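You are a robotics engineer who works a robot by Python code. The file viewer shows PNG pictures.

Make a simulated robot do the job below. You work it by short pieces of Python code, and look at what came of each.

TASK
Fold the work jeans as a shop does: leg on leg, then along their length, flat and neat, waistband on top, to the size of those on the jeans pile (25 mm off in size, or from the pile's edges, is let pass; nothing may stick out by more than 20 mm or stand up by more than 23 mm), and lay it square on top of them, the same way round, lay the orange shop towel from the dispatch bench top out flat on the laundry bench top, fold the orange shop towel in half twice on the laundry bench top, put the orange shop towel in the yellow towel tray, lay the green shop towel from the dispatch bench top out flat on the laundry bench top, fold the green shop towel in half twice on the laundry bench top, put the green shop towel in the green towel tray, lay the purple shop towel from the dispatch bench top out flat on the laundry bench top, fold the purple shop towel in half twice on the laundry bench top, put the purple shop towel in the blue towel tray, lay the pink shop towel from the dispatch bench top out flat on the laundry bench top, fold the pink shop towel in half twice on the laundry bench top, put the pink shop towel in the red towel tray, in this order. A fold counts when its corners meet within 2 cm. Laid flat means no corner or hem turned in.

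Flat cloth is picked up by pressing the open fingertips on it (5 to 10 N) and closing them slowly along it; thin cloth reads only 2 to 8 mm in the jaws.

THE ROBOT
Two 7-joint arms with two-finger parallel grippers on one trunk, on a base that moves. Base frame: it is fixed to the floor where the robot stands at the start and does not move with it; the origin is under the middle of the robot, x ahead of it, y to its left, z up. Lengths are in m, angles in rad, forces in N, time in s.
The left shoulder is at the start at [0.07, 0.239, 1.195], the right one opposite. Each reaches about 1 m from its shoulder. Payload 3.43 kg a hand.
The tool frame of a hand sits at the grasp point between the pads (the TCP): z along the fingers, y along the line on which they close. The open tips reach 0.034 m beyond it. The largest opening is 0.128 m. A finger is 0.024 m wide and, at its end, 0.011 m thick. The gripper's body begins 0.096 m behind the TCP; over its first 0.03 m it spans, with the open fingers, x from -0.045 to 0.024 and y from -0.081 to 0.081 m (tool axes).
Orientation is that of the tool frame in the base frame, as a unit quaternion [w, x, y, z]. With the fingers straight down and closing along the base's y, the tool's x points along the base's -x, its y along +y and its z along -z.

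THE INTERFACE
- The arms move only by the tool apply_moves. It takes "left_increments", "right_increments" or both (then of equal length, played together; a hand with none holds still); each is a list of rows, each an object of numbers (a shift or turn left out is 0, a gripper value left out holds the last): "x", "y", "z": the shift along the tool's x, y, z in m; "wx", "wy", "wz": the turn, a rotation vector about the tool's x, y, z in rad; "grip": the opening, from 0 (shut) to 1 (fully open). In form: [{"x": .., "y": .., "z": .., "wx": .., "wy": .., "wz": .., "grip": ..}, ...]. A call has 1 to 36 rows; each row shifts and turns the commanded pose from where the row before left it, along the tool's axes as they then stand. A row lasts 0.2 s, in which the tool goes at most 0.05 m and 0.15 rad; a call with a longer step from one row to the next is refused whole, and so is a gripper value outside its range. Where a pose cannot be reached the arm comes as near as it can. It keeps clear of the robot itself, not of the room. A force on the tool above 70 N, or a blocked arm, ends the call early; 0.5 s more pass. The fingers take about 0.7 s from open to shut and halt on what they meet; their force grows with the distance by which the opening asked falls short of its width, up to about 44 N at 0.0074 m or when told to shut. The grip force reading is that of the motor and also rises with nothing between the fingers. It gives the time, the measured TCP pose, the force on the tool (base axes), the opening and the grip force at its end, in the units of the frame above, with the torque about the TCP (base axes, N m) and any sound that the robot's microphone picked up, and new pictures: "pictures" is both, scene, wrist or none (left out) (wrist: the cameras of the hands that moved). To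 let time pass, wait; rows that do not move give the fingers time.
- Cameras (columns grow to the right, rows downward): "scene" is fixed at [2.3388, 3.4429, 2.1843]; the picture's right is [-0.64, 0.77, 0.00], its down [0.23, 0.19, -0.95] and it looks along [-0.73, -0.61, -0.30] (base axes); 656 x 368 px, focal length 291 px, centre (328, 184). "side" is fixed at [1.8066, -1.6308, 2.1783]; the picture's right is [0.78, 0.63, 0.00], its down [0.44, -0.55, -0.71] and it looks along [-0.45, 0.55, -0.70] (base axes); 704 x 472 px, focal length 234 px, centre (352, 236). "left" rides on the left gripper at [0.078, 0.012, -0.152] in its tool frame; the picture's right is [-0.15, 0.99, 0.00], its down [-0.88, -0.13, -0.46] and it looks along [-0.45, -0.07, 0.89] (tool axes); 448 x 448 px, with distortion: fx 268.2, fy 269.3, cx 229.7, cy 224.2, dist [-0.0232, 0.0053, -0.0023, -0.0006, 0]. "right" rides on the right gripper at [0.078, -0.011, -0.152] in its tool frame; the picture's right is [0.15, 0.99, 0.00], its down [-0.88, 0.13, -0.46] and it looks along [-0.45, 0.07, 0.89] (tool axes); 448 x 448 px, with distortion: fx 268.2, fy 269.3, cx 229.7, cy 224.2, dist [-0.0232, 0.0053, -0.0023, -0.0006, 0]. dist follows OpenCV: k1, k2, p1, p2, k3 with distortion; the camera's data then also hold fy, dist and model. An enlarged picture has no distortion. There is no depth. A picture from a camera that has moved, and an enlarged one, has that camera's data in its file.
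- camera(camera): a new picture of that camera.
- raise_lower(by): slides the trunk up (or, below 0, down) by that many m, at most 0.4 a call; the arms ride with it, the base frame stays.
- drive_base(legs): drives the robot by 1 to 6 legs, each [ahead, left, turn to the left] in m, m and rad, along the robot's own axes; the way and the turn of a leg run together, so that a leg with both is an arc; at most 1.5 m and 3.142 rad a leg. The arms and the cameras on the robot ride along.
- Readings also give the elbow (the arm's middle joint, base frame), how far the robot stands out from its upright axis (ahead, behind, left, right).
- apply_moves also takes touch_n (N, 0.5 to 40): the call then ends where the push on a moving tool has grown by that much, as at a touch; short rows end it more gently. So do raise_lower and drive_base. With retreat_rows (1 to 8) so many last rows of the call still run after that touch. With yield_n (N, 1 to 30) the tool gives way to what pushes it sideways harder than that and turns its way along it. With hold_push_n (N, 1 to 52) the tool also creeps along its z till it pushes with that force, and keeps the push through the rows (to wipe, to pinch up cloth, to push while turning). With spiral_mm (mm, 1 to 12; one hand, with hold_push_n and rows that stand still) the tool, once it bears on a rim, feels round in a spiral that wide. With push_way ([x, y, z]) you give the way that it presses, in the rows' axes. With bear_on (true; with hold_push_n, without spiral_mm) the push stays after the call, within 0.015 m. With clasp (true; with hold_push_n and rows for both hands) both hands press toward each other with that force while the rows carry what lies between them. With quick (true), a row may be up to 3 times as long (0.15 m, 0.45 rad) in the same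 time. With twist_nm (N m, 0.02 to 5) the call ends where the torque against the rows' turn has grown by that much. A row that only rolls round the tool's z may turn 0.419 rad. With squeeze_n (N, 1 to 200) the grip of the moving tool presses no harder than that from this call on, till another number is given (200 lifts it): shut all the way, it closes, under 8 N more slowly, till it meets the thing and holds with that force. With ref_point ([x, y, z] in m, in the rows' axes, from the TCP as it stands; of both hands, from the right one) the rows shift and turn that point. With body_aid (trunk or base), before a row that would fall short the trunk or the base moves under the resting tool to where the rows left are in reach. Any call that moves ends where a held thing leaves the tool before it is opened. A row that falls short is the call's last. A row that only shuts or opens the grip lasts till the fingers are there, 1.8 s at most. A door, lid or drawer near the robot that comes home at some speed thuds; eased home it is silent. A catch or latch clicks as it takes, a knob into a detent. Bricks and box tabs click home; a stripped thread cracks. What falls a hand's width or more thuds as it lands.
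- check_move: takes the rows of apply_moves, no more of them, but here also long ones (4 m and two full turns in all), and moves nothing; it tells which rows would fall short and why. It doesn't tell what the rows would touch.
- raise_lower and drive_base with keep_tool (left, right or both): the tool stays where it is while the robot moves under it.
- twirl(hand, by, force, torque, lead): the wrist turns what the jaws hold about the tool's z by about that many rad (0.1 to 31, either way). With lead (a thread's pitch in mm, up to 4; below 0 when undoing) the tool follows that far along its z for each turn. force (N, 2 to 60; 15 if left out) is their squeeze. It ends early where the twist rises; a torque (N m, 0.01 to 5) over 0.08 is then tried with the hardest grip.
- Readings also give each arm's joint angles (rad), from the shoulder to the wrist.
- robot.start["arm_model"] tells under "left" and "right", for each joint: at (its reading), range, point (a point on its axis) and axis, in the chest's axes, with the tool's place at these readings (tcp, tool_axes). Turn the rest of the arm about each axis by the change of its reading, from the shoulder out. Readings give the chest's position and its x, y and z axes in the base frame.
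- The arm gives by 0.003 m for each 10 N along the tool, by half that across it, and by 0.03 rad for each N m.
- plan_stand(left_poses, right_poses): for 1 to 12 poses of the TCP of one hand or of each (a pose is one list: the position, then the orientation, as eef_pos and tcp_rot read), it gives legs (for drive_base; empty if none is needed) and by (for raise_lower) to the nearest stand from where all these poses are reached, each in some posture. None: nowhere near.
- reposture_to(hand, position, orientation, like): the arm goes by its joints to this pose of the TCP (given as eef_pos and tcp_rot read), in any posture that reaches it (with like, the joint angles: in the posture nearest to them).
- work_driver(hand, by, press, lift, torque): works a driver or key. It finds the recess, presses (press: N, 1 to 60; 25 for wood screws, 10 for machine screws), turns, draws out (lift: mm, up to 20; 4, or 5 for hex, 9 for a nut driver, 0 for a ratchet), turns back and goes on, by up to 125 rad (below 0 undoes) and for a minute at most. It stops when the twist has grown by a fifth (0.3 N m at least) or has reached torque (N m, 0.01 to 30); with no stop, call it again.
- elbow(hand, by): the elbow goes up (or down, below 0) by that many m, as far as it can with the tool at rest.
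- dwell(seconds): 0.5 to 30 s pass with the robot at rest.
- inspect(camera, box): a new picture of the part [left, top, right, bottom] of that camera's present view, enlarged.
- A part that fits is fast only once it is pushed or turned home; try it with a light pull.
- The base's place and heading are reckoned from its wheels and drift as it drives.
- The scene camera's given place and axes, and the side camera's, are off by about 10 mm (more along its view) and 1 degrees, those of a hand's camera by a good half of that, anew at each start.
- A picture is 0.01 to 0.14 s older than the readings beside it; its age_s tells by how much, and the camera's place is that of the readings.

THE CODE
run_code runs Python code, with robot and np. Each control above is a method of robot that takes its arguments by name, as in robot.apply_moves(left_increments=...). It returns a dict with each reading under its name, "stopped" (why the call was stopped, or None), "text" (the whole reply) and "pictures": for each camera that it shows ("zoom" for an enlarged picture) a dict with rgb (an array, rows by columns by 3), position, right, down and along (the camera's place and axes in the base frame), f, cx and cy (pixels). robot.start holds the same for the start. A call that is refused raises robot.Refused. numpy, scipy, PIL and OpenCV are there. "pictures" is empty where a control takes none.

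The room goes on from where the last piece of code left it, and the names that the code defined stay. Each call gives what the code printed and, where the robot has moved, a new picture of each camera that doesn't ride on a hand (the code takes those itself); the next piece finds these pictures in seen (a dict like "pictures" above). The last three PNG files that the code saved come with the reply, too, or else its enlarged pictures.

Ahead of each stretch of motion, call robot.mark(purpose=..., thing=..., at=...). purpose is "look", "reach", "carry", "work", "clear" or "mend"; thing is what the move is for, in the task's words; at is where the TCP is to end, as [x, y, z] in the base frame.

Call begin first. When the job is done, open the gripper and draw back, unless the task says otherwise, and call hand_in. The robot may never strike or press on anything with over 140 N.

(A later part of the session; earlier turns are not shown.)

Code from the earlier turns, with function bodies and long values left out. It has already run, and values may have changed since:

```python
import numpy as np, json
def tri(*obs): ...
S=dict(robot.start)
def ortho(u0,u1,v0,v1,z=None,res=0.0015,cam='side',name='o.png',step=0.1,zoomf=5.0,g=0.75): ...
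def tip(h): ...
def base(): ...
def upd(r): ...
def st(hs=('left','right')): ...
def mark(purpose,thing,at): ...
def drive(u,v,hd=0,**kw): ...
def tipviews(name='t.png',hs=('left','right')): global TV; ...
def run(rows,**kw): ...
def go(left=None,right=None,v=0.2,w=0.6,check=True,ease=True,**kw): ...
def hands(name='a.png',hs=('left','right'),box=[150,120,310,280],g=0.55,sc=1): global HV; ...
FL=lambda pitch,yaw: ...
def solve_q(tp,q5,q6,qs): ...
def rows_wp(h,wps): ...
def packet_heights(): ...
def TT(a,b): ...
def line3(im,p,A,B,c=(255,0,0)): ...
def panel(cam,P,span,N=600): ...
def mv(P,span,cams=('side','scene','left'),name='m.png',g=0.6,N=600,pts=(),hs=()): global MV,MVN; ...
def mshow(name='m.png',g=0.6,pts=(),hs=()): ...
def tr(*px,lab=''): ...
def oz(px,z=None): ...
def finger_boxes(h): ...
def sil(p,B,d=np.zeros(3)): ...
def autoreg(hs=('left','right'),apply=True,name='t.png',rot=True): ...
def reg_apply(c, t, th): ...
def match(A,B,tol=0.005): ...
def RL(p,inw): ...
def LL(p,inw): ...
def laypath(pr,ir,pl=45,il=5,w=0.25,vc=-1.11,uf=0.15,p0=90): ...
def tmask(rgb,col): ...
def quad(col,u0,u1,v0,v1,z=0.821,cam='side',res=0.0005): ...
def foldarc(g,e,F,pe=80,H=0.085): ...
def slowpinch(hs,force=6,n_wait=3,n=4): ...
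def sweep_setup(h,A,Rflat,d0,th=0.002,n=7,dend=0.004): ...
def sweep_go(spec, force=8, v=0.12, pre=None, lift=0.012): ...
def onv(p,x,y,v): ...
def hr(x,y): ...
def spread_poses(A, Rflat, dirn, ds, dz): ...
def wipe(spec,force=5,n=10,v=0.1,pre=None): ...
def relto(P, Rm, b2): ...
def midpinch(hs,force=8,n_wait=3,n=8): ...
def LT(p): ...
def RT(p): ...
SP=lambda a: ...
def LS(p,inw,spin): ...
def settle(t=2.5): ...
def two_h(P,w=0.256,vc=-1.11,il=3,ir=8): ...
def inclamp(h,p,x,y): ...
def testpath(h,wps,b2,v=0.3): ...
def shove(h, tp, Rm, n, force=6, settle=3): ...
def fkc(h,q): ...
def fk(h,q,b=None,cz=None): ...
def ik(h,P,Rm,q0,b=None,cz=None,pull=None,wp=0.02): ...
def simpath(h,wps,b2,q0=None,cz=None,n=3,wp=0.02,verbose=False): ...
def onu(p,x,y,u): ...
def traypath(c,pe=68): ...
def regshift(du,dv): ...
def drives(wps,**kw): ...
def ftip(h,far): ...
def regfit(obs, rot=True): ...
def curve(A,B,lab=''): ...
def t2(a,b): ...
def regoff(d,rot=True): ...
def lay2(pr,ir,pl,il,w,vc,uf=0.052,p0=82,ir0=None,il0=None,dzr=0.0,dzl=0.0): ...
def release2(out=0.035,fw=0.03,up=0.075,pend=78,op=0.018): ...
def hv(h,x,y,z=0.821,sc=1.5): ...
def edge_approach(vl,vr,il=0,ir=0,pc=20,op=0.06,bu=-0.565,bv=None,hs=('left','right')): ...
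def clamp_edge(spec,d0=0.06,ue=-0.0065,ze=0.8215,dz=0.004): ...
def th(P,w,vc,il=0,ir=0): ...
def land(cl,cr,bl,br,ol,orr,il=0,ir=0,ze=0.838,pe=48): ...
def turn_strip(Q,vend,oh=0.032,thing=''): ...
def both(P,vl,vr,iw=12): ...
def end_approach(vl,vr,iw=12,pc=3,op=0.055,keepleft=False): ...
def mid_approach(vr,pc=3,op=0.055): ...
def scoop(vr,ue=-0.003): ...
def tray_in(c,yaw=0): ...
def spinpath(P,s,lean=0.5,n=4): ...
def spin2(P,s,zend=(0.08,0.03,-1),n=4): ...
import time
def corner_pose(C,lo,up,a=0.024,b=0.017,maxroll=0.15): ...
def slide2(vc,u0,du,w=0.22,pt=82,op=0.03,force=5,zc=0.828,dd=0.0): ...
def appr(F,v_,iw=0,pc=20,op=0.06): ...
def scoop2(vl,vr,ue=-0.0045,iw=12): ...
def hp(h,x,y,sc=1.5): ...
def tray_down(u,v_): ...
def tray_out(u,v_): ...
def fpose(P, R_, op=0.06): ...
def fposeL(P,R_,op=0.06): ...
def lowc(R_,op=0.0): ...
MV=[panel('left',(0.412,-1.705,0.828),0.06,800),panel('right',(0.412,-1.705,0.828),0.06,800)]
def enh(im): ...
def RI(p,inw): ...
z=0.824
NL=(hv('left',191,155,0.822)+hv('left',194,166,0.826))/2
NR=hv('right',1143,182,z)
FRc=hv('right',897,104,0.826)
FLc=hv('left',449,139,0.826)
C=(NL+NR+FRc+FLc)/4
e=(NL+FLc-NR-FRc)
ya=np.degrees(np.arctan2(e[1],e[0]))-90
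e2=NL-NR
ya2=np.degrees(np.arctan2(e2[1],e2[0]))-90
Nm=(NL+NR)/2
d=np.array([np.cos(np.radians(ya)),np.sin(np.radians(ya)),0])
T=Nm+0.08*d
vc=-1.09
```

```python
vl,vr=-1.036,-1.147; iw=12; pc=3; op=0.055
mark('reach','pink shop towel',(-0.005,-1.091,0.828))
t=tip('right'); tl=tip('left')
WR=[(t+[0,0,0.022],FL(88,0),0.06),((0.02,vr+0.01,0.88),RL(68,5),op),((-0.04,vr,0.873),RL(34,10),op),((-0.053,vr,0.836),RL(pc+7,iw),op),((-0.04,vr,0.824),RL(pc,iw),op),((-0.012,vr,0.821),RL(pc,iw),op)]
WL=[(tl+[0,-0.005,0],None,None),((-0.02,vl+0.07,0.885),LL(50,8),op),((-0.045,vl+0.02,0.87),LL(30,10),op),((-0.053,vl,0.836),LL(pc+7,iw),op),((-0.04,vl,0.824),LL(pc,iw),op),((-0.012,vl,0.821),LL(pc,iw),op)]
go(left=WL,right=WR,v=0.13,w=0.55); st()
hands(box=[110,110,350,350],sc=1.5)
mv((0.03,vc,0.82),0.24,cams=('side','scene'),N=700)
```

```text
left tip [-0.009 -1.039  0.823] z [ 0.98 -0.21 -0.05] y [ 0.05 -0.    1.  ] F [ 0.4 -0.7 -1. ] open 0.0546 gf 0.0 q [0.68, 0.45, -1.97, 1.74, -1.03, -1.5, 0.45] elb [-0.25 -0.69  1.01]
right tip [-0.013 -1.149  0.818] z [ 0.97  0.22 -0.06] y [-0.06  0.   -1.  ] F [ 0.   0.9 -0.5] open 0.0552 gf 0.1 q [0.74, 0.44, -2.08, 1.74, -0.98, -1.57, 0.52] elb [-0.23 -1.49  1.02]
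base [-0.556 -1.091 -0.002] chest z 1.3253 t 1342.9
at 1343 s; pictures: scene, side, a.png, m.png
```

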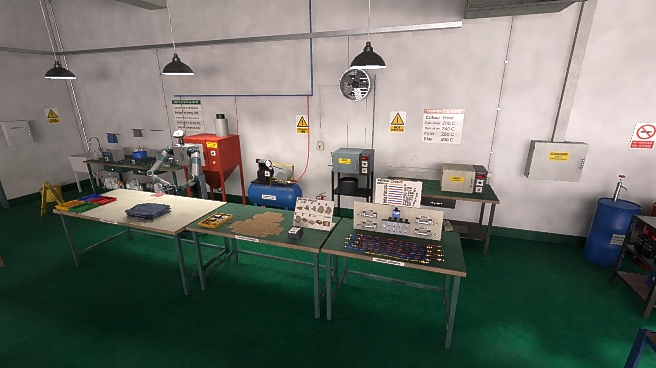

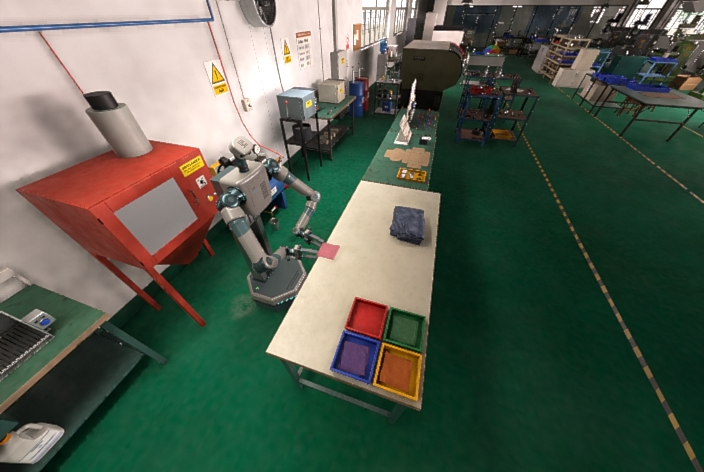

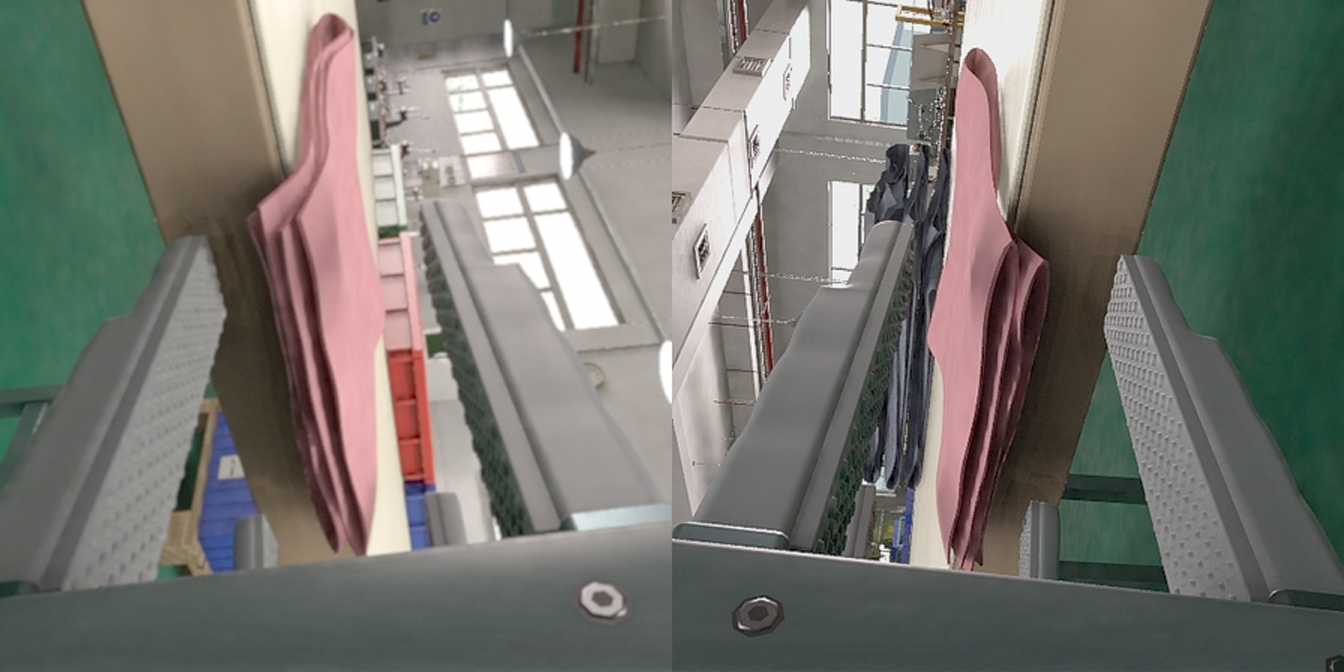

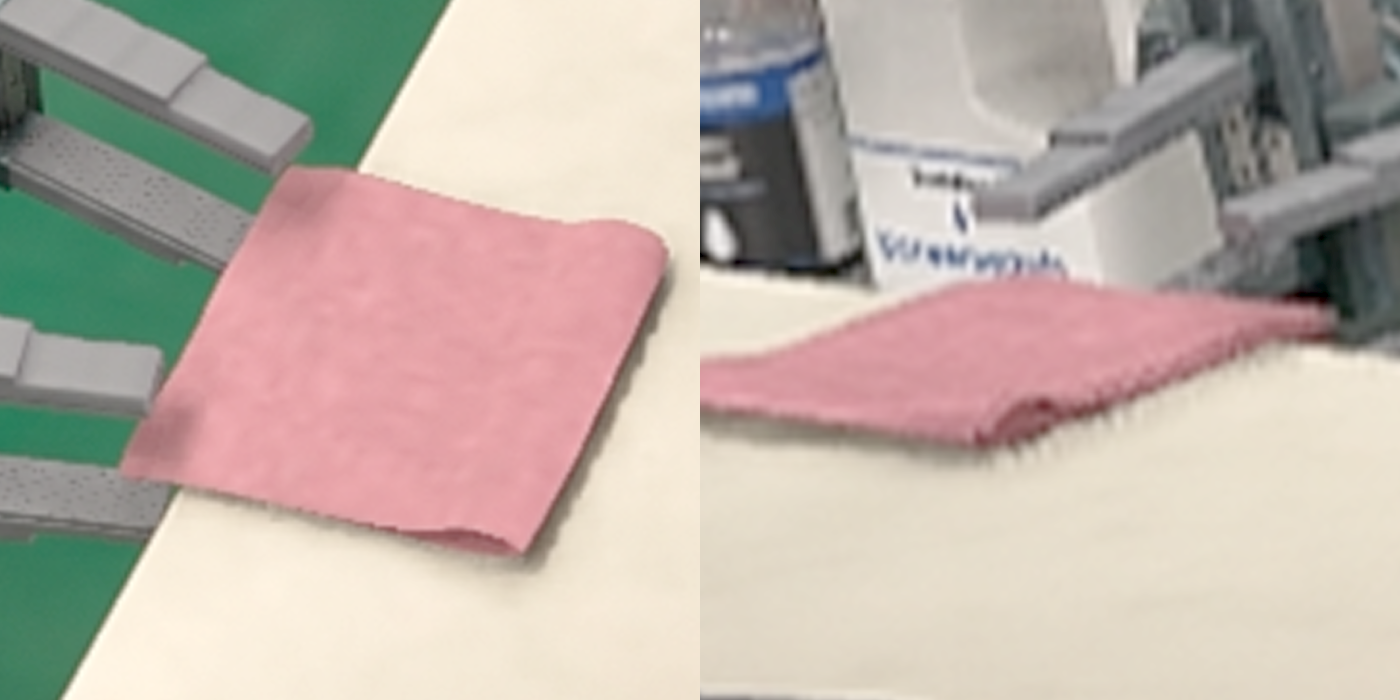

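```python
ue=-0.004
P=[(ue-0.002,0.822,2,0.052),(ue,0.829,1,0.043),(ue,0.833,0,0.033),(ue,0.834,0,0.023),(ue-0.001,0.831,0,0.013),(ue-0.001,0.828,0,0.0)]
W=both(P,vl,vr,12); rows={h:rows_wp(h,W[h])[h]+[dict(),dict()] for h in W}
run(rows); st()
hands(box=[150,120,310,280],sc=1.5)
mv((0.03,vc,0.82),0.24,cams=('side','scene'),N=700)
```

```text
left tip [-0.006 -1.037  0.828] z [ 0.98 -0.2  -0.01] y [ 0.01 -0.    1.  ] F [ 0.3  0.5 -0.3] open 0.0052 gf 5.2 q [0.68, 0.44, -1.96, 1.72, -1.07, -1.52, 0.45] elb [-0.25 -0.69  1.  ]
right tip [-0.005 -1.148  0.829] z [ 0.98  0.21 -0.  ] y [-0.  0. -1.] F [-0.2 -0.9 -0.4] open 0.004 gf 44.0 q [0.76, 0.43, -2.08, 1.72, -1.01, -1.6, 0.51] elb [-0.22 -1.48  1.02]
base [-0.556 -1.091 -0.002] chest z 1.3241 t 1344.6
at 1345 s; pictures: scene, side, a.png, m.png
```

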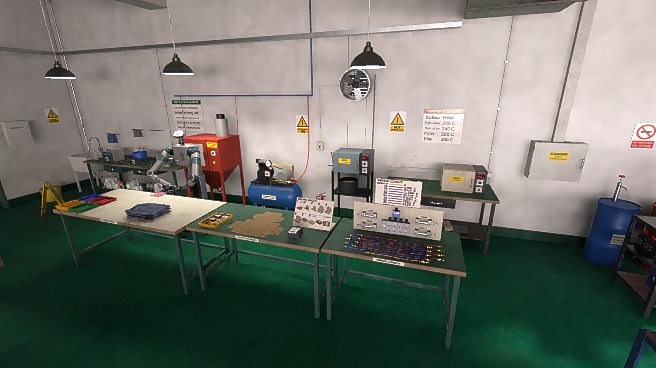

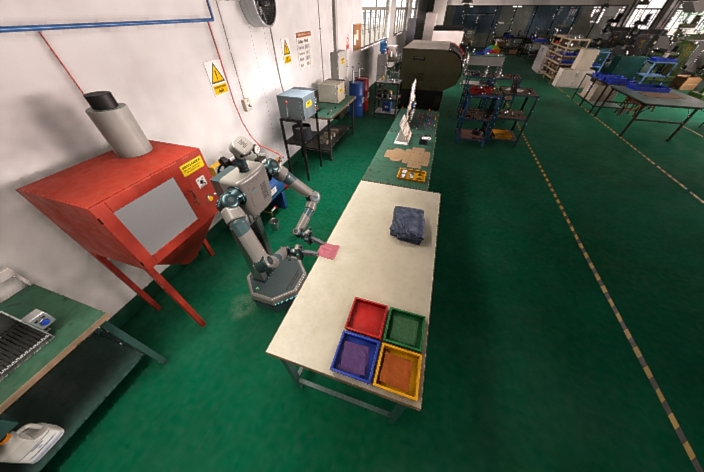

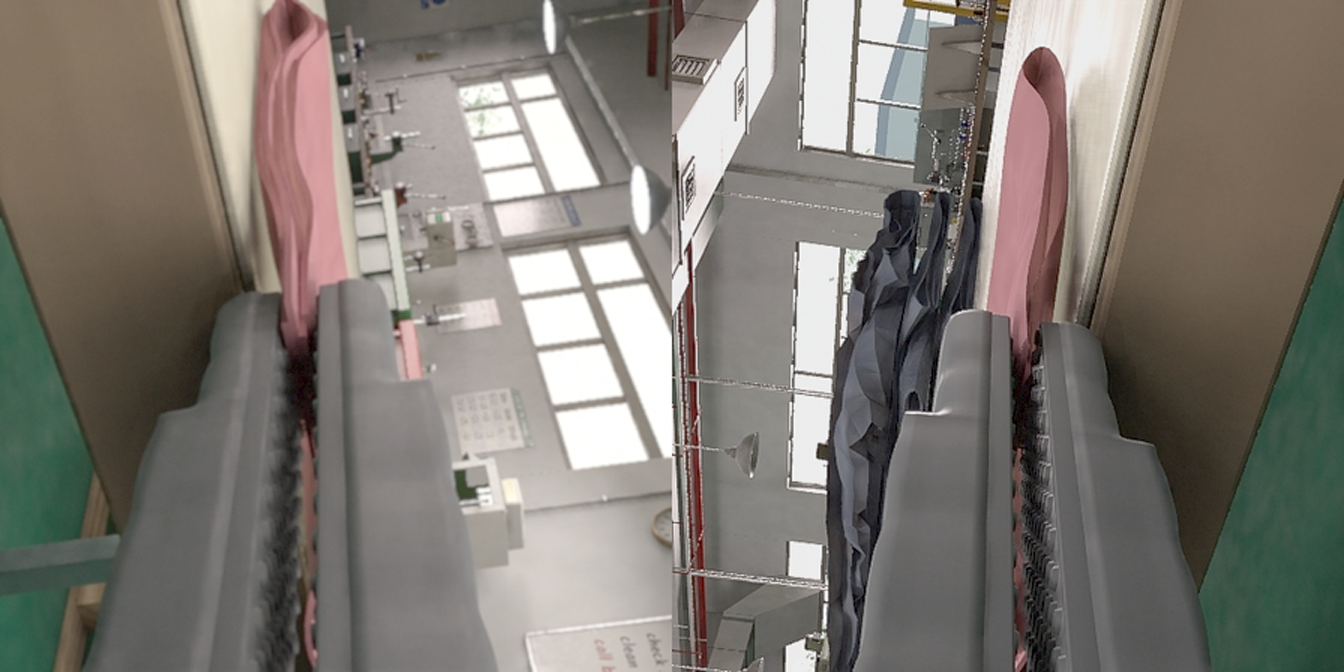

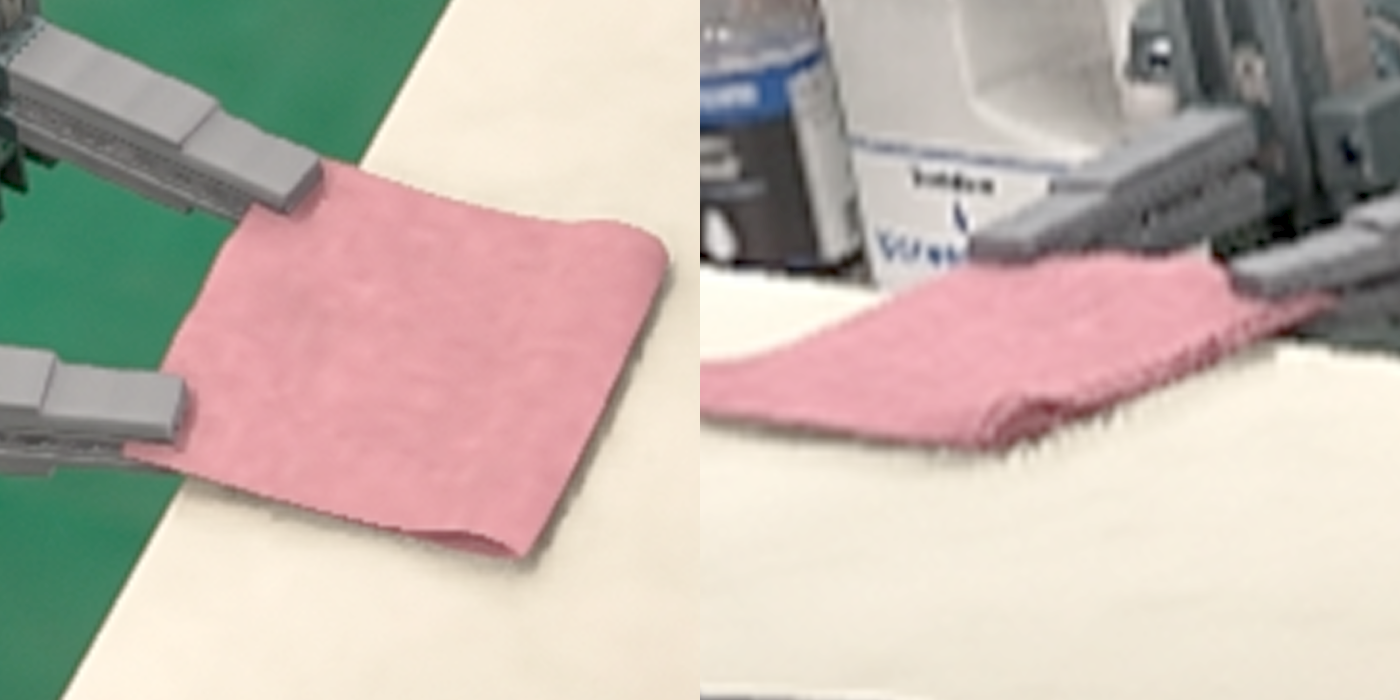

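```python
upd(robot.dwell(seconds=0.5)); st()
for bu in (-0.33,-0.36):
  for h,F,sg in (('left',LL,1),('right',RL,-1)):
    b2=np.array([bu,-1.539,0]); v_=-1.539+sg*0.0555
    q0=simpath(h,[((0.02,vc+sg*0.0555,0.88),F(30,12)),((0.13,vc+sg*0.0555,1.0),F(45,12))],base(),n=6)[1]
    c=0.483
    o,q=simpath(h,[((c+0.03,v_,0.962),F(42,12)),((c+0.002,v_,0.902),F(46,12)),((c-0.028,v_,0.876),F(53,12)),((c-0.044,v_,0.841),F(61,12))],b2,q0=q0,n=5)
    print(bu,h,o,np.round(q,2))
```

```text
left tip [-0.006 -1.038  0.828] z [ 0.98 -0.2  -0.01] y [ 0.01 -0.    1.  ] F [ 0.  -0.2 -0.6] open 0.0052 gf 6.5 q [0.68, 0.44, -1.96, 1.72, -1.07, -1.52, 0.45] elb [-0.25 -0.69  1.  ]
right tip [-0.005 -1.148  0.829] z [ 0.98  0.21 -0.  ] y [-0.  0. -1.] F [-0.1 -0.4  0.3] open 0.004 gf 44.3 q [0.76, 0.43, -2.08, 1.72, -1.01, -1.6, 0.51] elb [-0.22 -1.48  1.02]
base [-0.556 -1.091 -0.002] chest z 1.3241 t 1345.1
-0.33 left [0.59, 0.77, 0.77, 0.76] [ 0.98  0.36 -1.28  1.37  0.73 -1.06 -0.6 ]
-0.33 right [0.59, 0.78, 0.79, 0.78] [ 0.98  0.37 -1.27  1.37  0.73 -1.05 -0.61]
-0.36 left [0.61, 0.73, 0.73, 0.71] [ 1.01  0.31 -1.26  1.23  0.77 -1.02 -0.69]
-0.36 right [0.61, 0.74, 0.74, 0.73] [ 1.    0.33 -1.25  1.24  0.78 -1.01 -0.7 ]
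at 1345 s; pictures: scene, side
```

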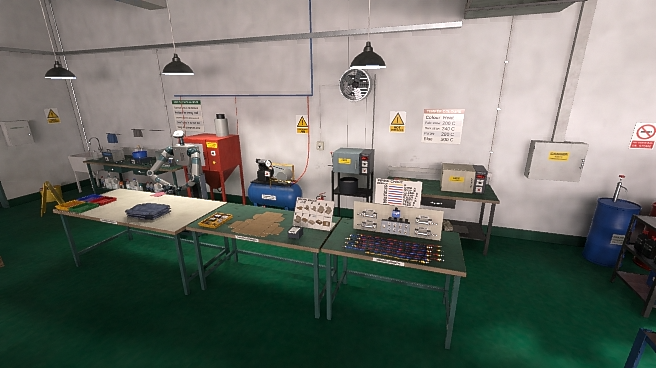

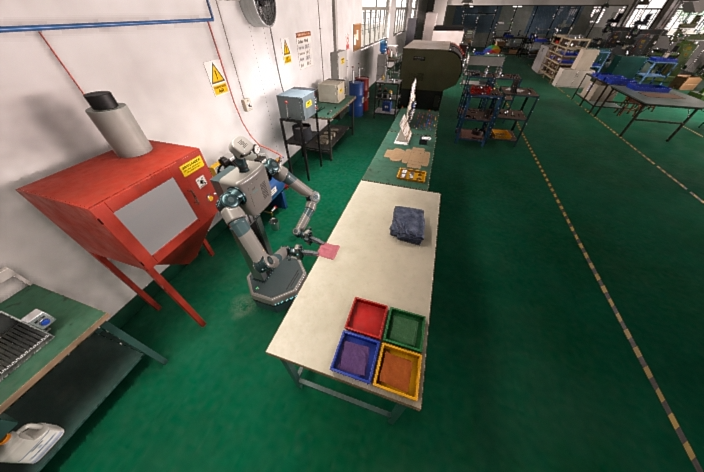

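```python
mark('carry','pink shop towel',(0.44,-1.539,0.841))
vl=tip('left')[1]; vr=tip('right')[1]; w=vl-vr; vc=(vl+vr)/2
go(**th([(-0.002,0.845,12),(0.025,0.90,30),(0.075,0.975,42),(0.12,1.015,44)],w,vc,12,12),v=0.12,w=0.5); st()
if min(S['left_opening'],S['right_opening'])>0.003:
    r=drive(-0.345,-1.539,0); print(r.get('stopped'))
st(); tipviews()
mv((0.40,-1.539,0.92),0.40,cams=('side','scene'),N=800)
```

```text
left tip [ 0.12  -1.036  1.015] z [ 0.71 -0.21 -0.68] y [0.69 0.   0.72] F [ 0.  -0.4 -0.1] open 0.0052 gf 5.5 q [1.28, 0.57, -1.58, 2.09, 0.47, -1.3, -0.02] elb [-0.13 -0.64  1.22]
right tip [ 0.12  -1.146  1.015] z [ 0.7   0.2  -0.68] y [-0.7  -0.   -0.72] F [ 0.1  0.2 -0.7] open 0.004 gf 43.7 q [1.38, 0.57, -1.7, 2.09, 0.49, -1.26, 0.07] elb [-0.12 -1.53  1.25]
base [-0.556 -1.091 -0.002] chest z 1.3241 t 1348.3
None
left tip [ 0.336 -1.446  1.013] z [ 0.71 -0.19 -0.68] y [0.69 0.03 0.72] F [ 0.8 -0.2 -0.4] open 0.0052 gf 5.7 q [1.28, 0.57, -1.58, 2.08, 0.47, -1.3, -0.02] elb [ 0.08 -1.06  1.22]
right tip [ 0.339 -1.558  1.013] z [ 0.7   0.22 -0.68] y [-0.69 -0.02 -0.72] F [ 0.2  0.5 -1.4] open 0.004 gf 44.2 q [1.38, 0.58, -1.7, 2.09, 0.49, -1.26, 0.07] elb [ 0.11 -1.95  1.25]
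base [-0.343 -1.52   0.031] chest z 1.3255 t 1351.7
at 1352 s; pictures: scene, side, t.png, m.png
```

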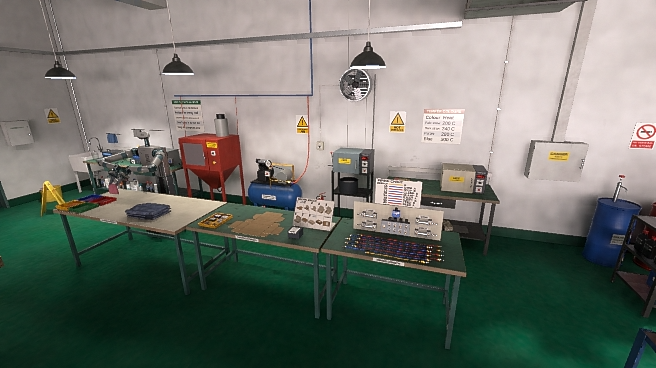

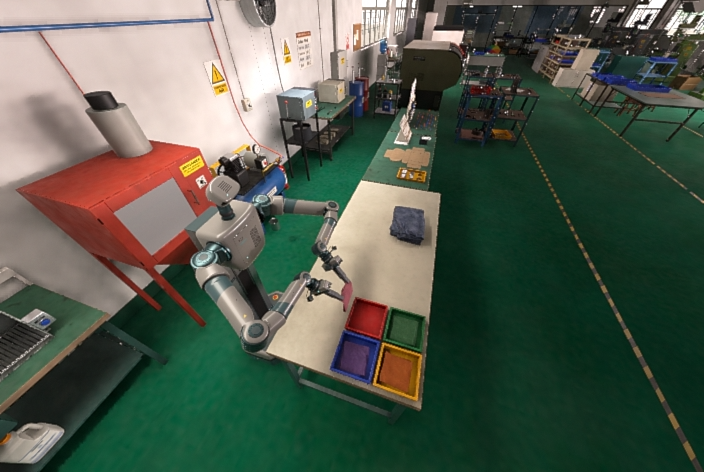

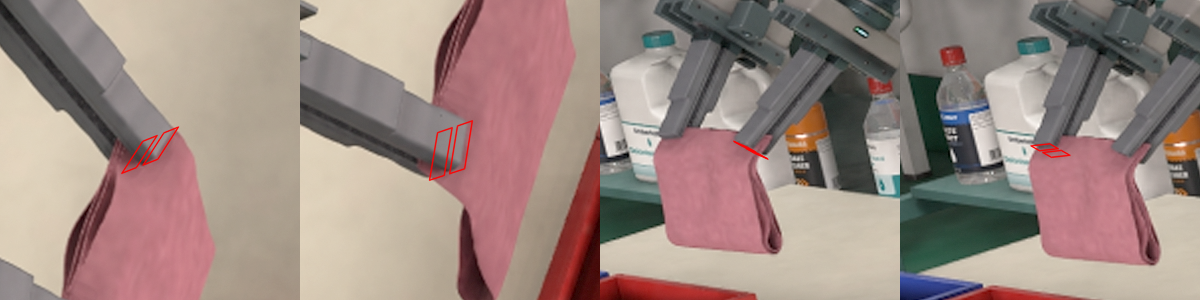

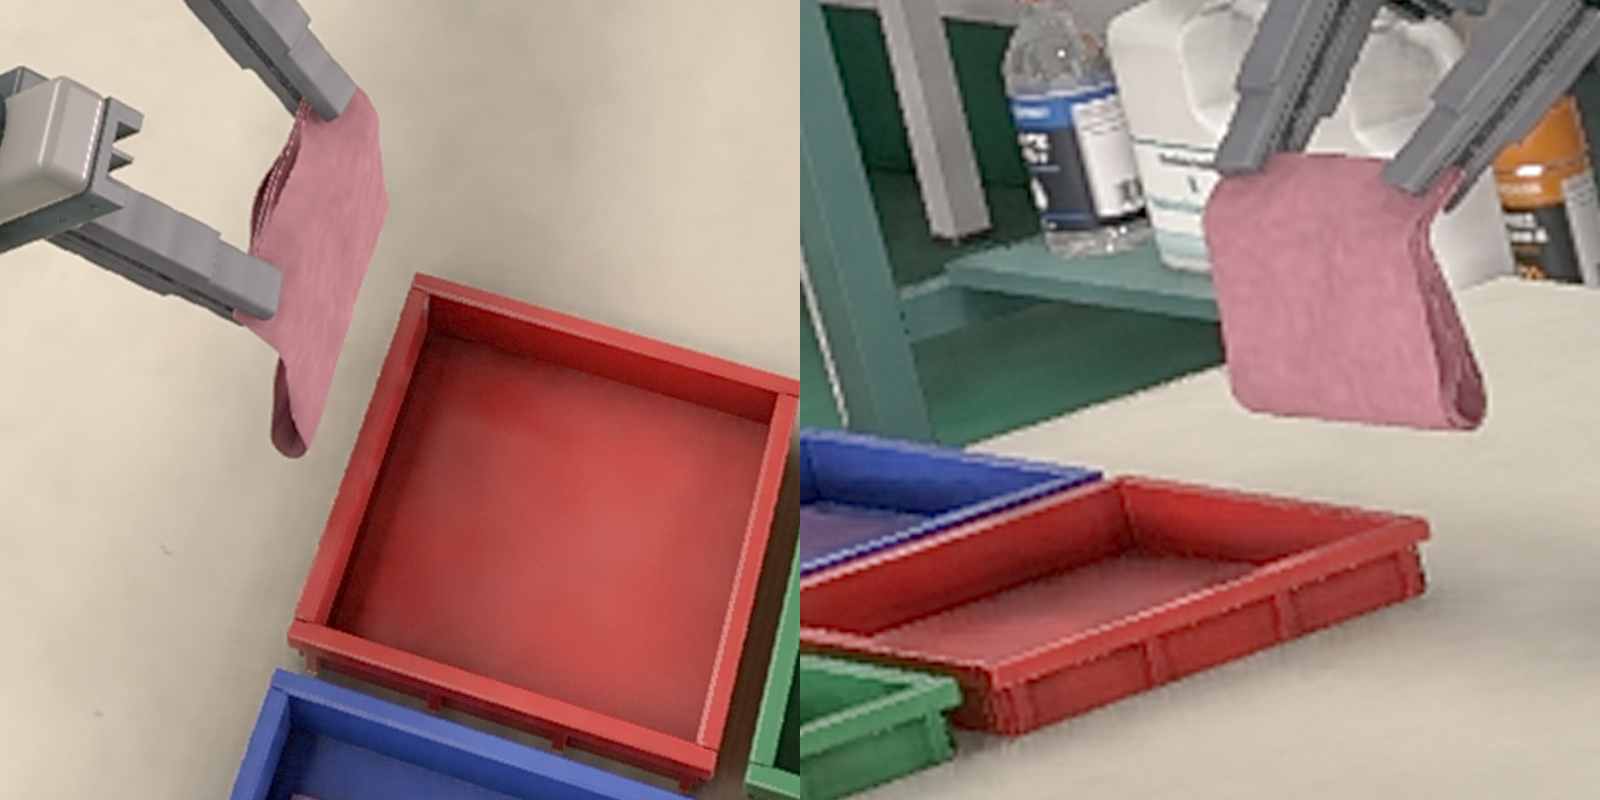

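```python
Tc=np.array([oz(p,0.858) for p in ((428,294),(778,393),(698,745),(318,625))]); print(np.round(Tc,4), np.round(Tc.mean(0),4))
print(np.round(tr((428,294),(1400,522),lab='NL'),3))
tr((292,457),(1250,410),lab='low right'); tr((303,448),(1235,398),lab='low right far')
hands(box=[20,40,428,448],sc=1.5)
```

```text
[[ 0.3855 -1.4421  0.858 ]
 [ 0.5778 -1.4419  0.858 ]
 [ 0.5797 -1.6344  0.858 ]
 [ 0.3879 -1.6342  0.858 ]] [ 0.4828 -1.5382  0.858 ]
NL [ 0.385 -1.442  0.859] [0.001, 0.001]
[ 0.385 -1.442  0.859]
low right [ 0.355 -1.573  0.896] [0.0011, 0.0011]
low right far [ 0.361 -1.572  0.905] [0.0016, 0.0016]
at 1352 s; pictures: a.png
```

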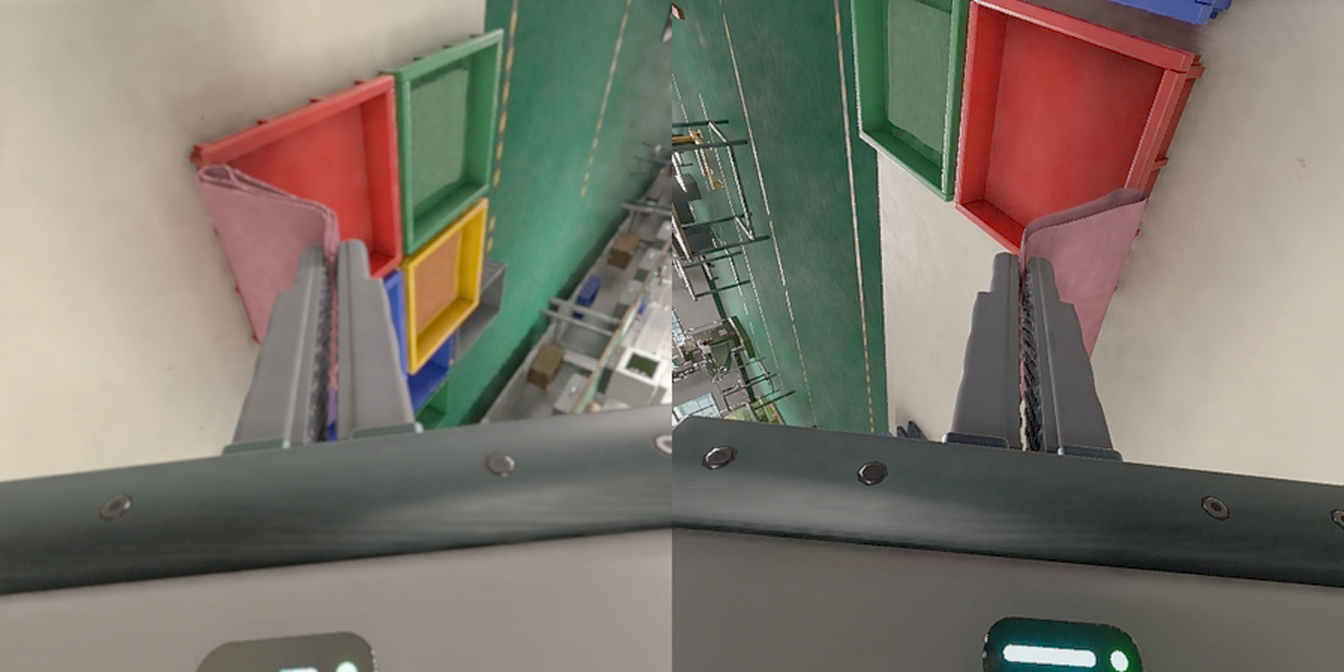

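```python
c=0.483; vt=-1.538
mark('carry','pink shop towel',(0.439,vt,0.841))
w=np.linalg.norm(tip('left')-tip('right')); v0=(tip('left')[1]+tip('right')[1])/2
W=th([(0.45,1.005,44),(0.527,0.978,43),(0.529,0.947,43),(0.507,0.917,45),(0.477,0.889,49),(0.451,0.864,55),(0.439,0.852,59),(0.439,0.841,61)],w,vt,12,12)
for h in W:
    p,R_,o=W[h][0]; W[h][0]=((p[0],p[1]+0.25*(v0-vt),p[2]),R_,o)
go(**W,v=[0.15,0.12,0.08,0.07,0.07,0.07,0.06,0.05],w=0.4); st()
mv((0.47,vt,0.85),0.30,cams=('side','scene'),N=800)
hands(box=[120,110,340,330],sc=1.5)
```

```text
left tip [ 0.44  -1.482  0.844] z [ 0.47 -0.21 -0.86] y [ 0.87 -0.    0.49] F [-0.4 -0.1  0.2] open 0.0052 gf 5.8 q [1.2, 0.3, -1.63, 1.3, 0.88, -0.9, -0.43] elb [ 0.11 -1.17  1.17]
right tip [ 0.437 -1.593  0.842] z [ 0.47  0.21 -0.86] y [-0.88 -0.   -0.48] F [-0.6  0.1  1.1] open 0.004 gf 44.0 q [1.27, 0.46, -1.76, 1.41, 0.9, -0.8, -0.34] elb [ 0.12 -1.9   1.2 ]
base [-0.343 -1.52   0.031] chest z 1.3252 t 1356.9
at 1357 s; pictures: scene, side, m.png, a.png
```

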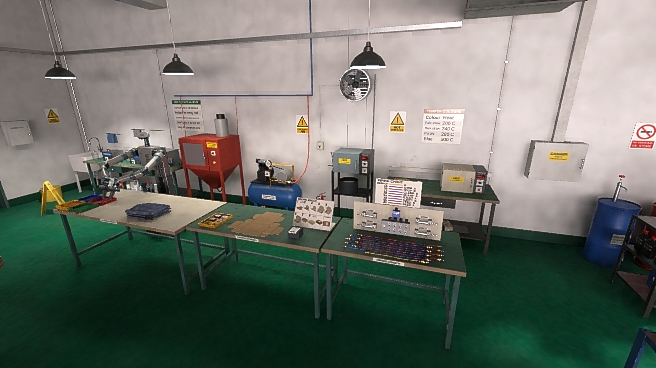

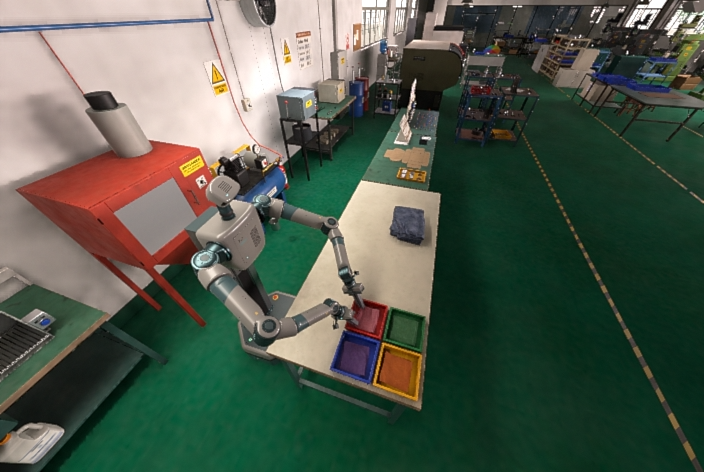

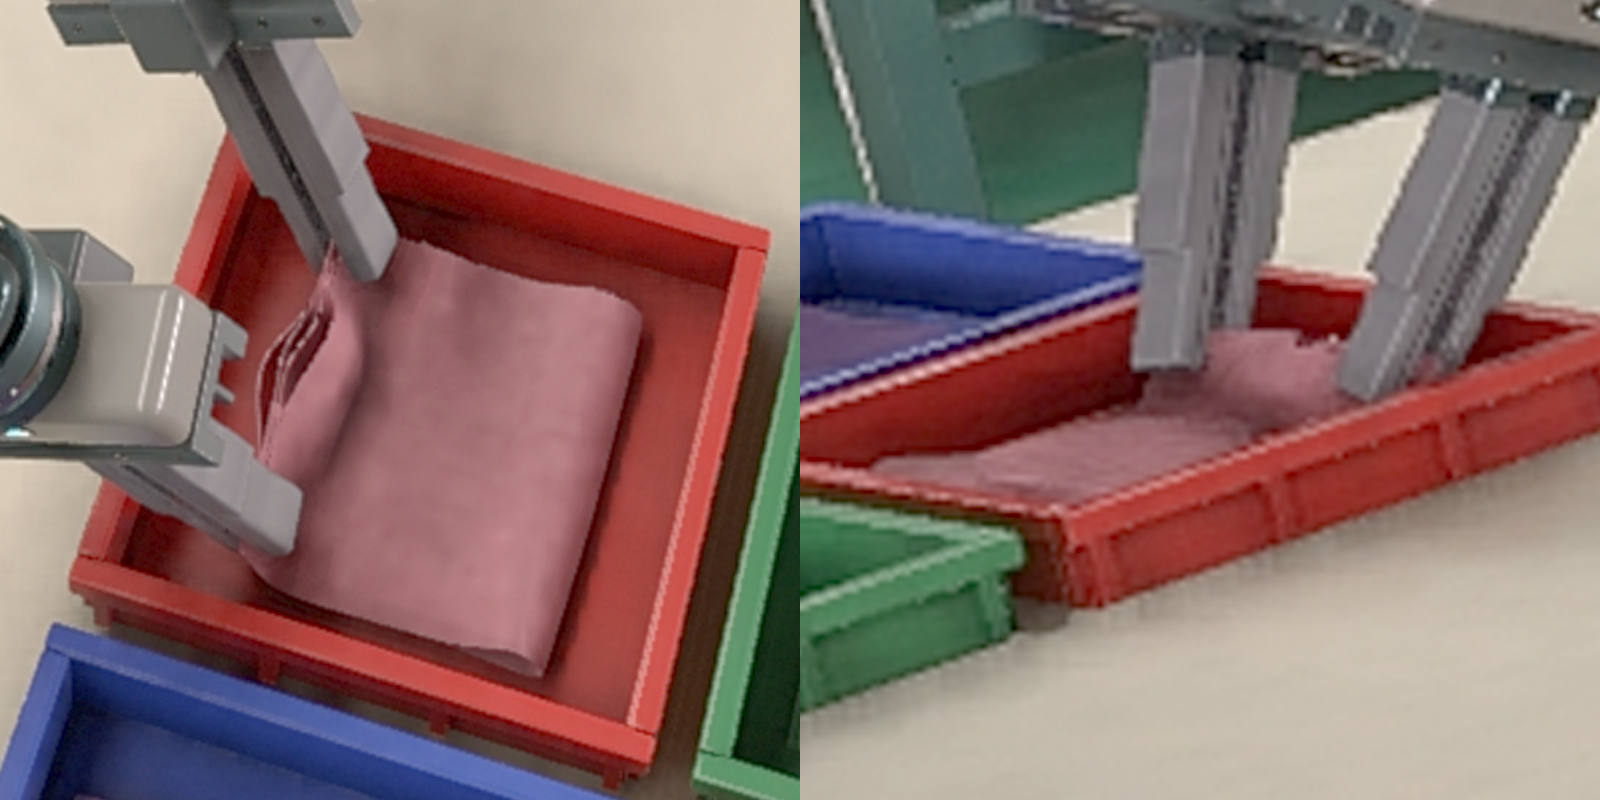

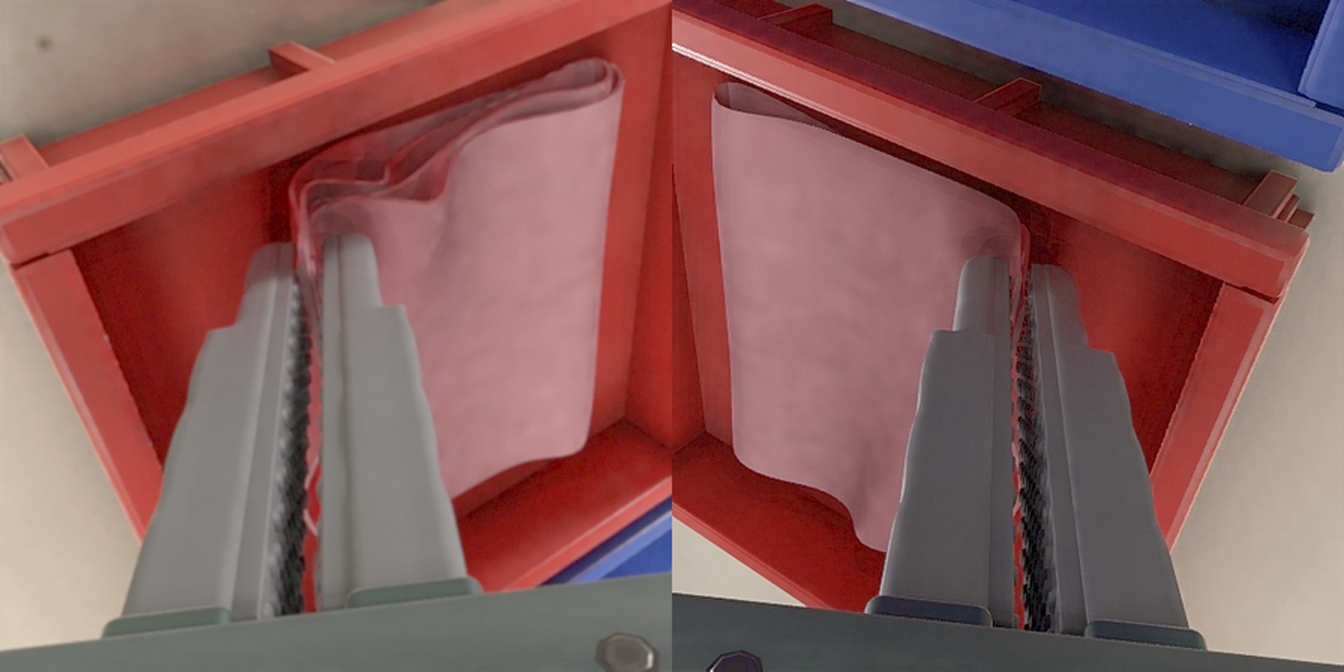

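```python
print(np.round([oz((640,315),0.832),oz((543,675),0.829)],3))
go(**th([(0.430,0.841,56)],w+0.002,vt,12,12),v=0.04,w=0.3); st()
mv((0.47,vt,0.85),0.30,cams=('side','scene'),N=800)
hands(box=[120,110,340,330],sc=1.5)
```

```text
[[ 0.547 -1.467  0.832]
 [ 0.545 -1.613  0.829]]
left tip [ 0.43  -1.481  0.84 ] z [ 0.55 -0.21 -0.81] y [0.83 0.   0.56] F [ 0.1 -0.9  1.3] open 0.0053 gf 6.0 q [1.16, 0.34, -1.63, 1.4, 0.69, -0.89, -0.3] elb [ 0.1  -1.15  1.16]
right tip [ 0.432 -1.594  0.841] z [ 0.55  0.2  -0.81] y [-0.83  0.   -0.56] F [-0.1  0.   0.9] open 0.004 gf 43.7 q [1.24, 0.48, -1.76, 1.49, 0.7, -0.82, -0.19] elb [ 0.11 -1.91  1.19]
base [-0.343 -1.52   0.031] chest z 1.3252 t 1358.0
at 1358 s; pictures: scene, side, m.png, a.png
```

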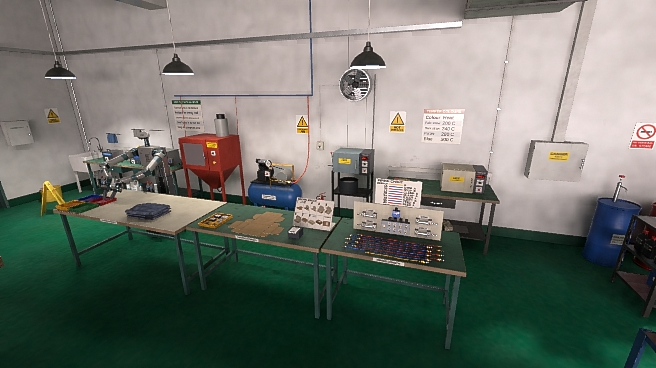

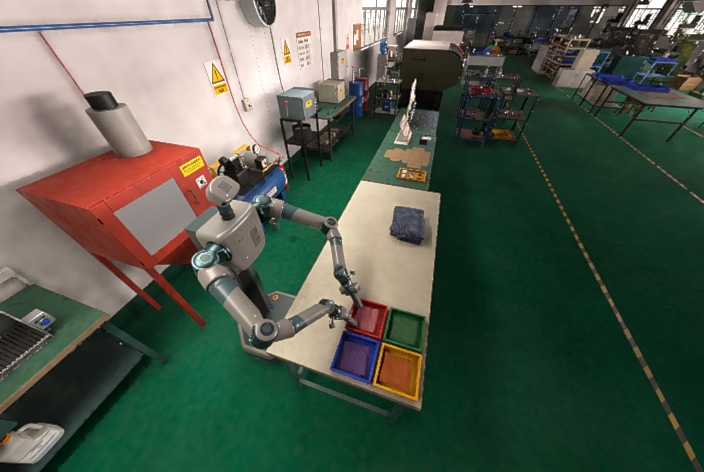

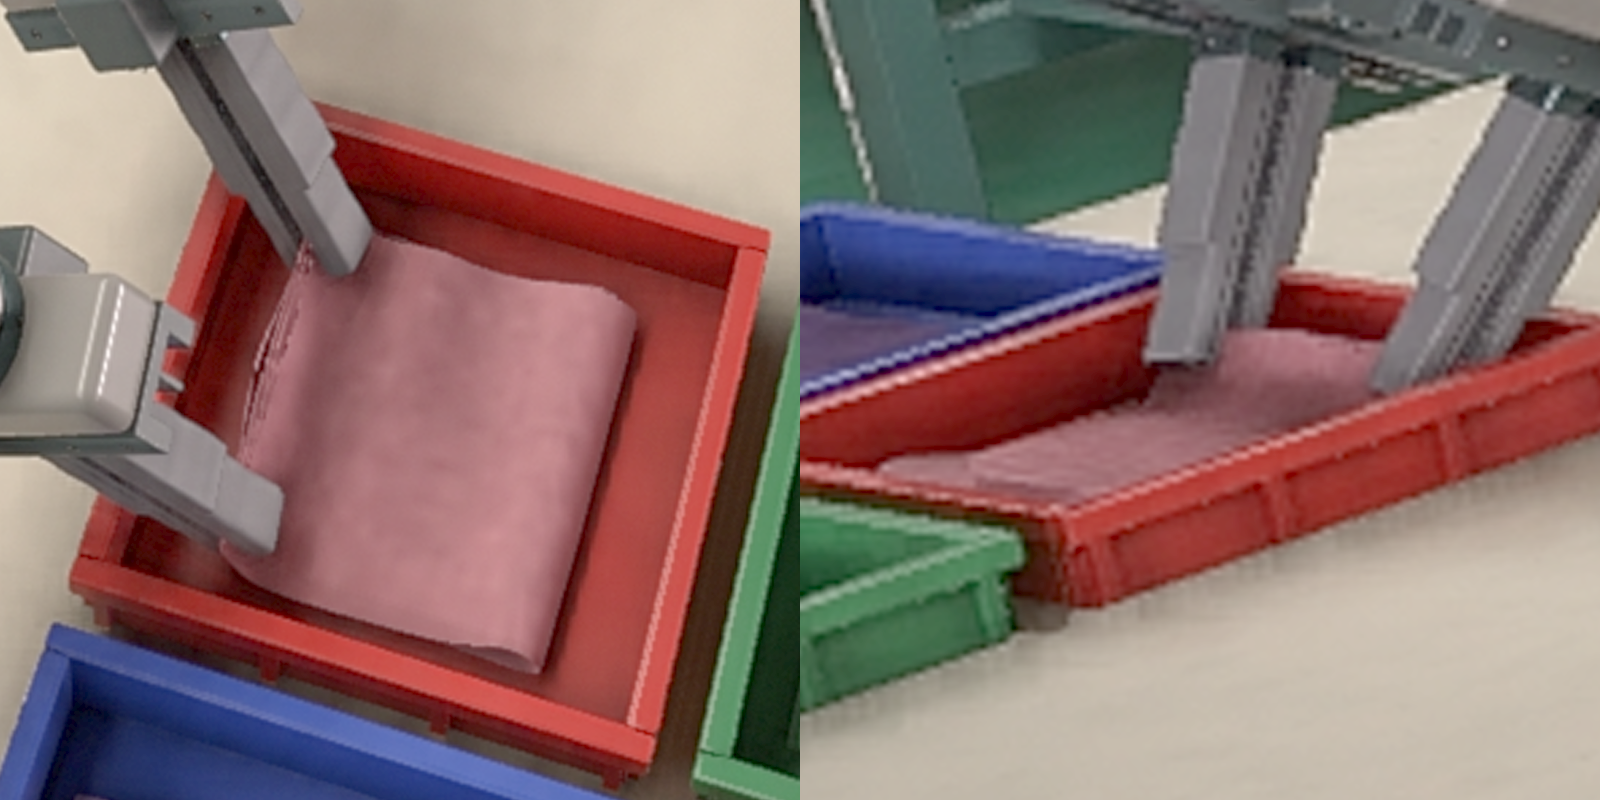

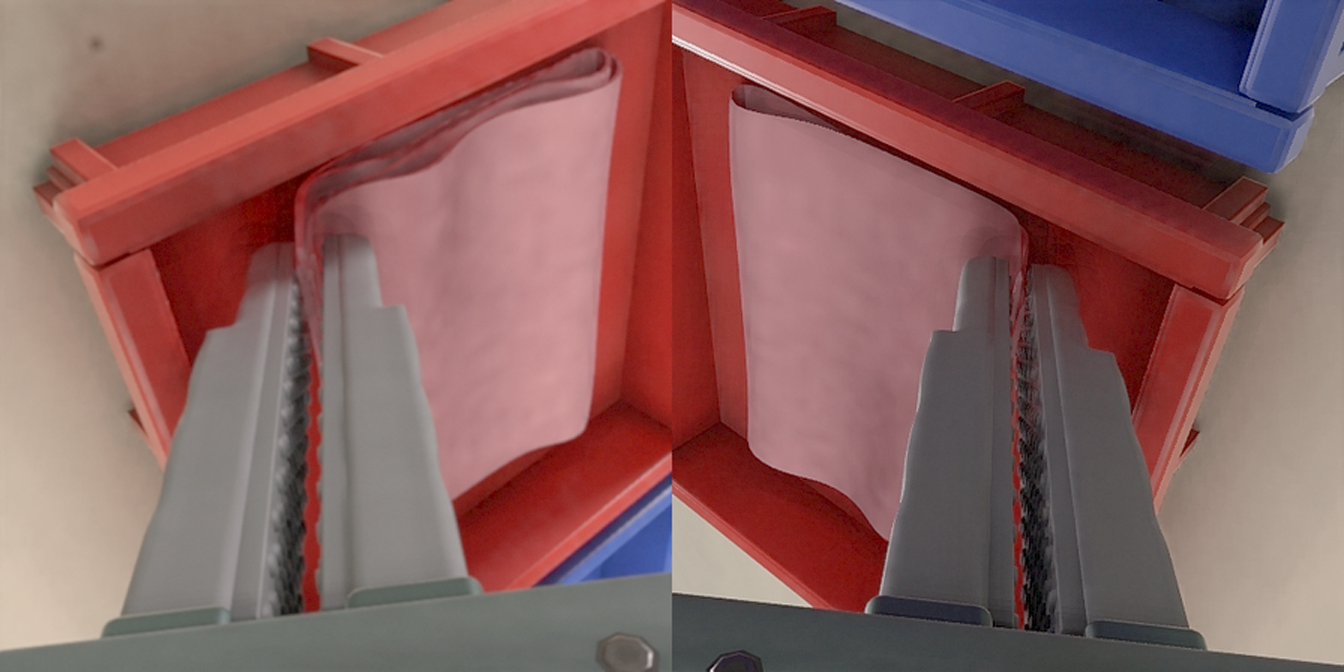

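```python
mark('clear','pink shop towel',(0.37,vt,0.97))
W={}
for h,sg,F in (('left',1,LL),('right',-1,RL)):
    t=tip(h); u=t[0]; v_=t[1]
    W[h]=[((u+0.002,v_,0.844),F(56,12),0.017),((u-0.004,v_+sg*0.005,0.853),F(57,12),0.017),((u-0.014,v_+sg*0.012,0.870),F(58,12),0.017),((u-0.027,v_+sg*0.025,0.90),F(62,10),0.02),((u-0.045,v_+sg*0.04,0.945),F(70,5),0.035),((u-0.06,v_+sg*0.05,0.975),F(76,0),0.05)]
go(**W,v=[0.05,0.06,0.07,0.08,0.12,0.13],w=0.45); time.sleep(1.0); st()
mv((0.47,vt,0.84),0.27,cams=('side','scene'),N=800)
hands(box=[140,100,420,380],sc=1.5)
```

```text
left tip [ 0.367 -1.432  0.977] z [ 0.24 -0.   -0.97] y [ 0.97 -0.    0.24] F [-0.5 -0.2  0. ] open 0.0502 gf 0.1 q [1.44, 0.37, -1.6, 1.53, 1.22, -1.39, -0.4] elb [ 0.13 -1.14  1.27]
right tip [ 0.371 -1.646  0.974] z [ 0.24  0.01 -0.97] y [-0.97 -0.   -0.24] F [ 0.4 -0.2 -0.2] open 0.05 gf 0.1 q [1.54, 0.53, -1.76, 1.62, 1.3, -1.26, -0.39] elb [ 0.13 -1.93  1.31]
base [-0.343 -1.52   0.031] chest z 1.3242 t 1360.9
at 1361 s; pictures: scene, side, m.png, a.png
```

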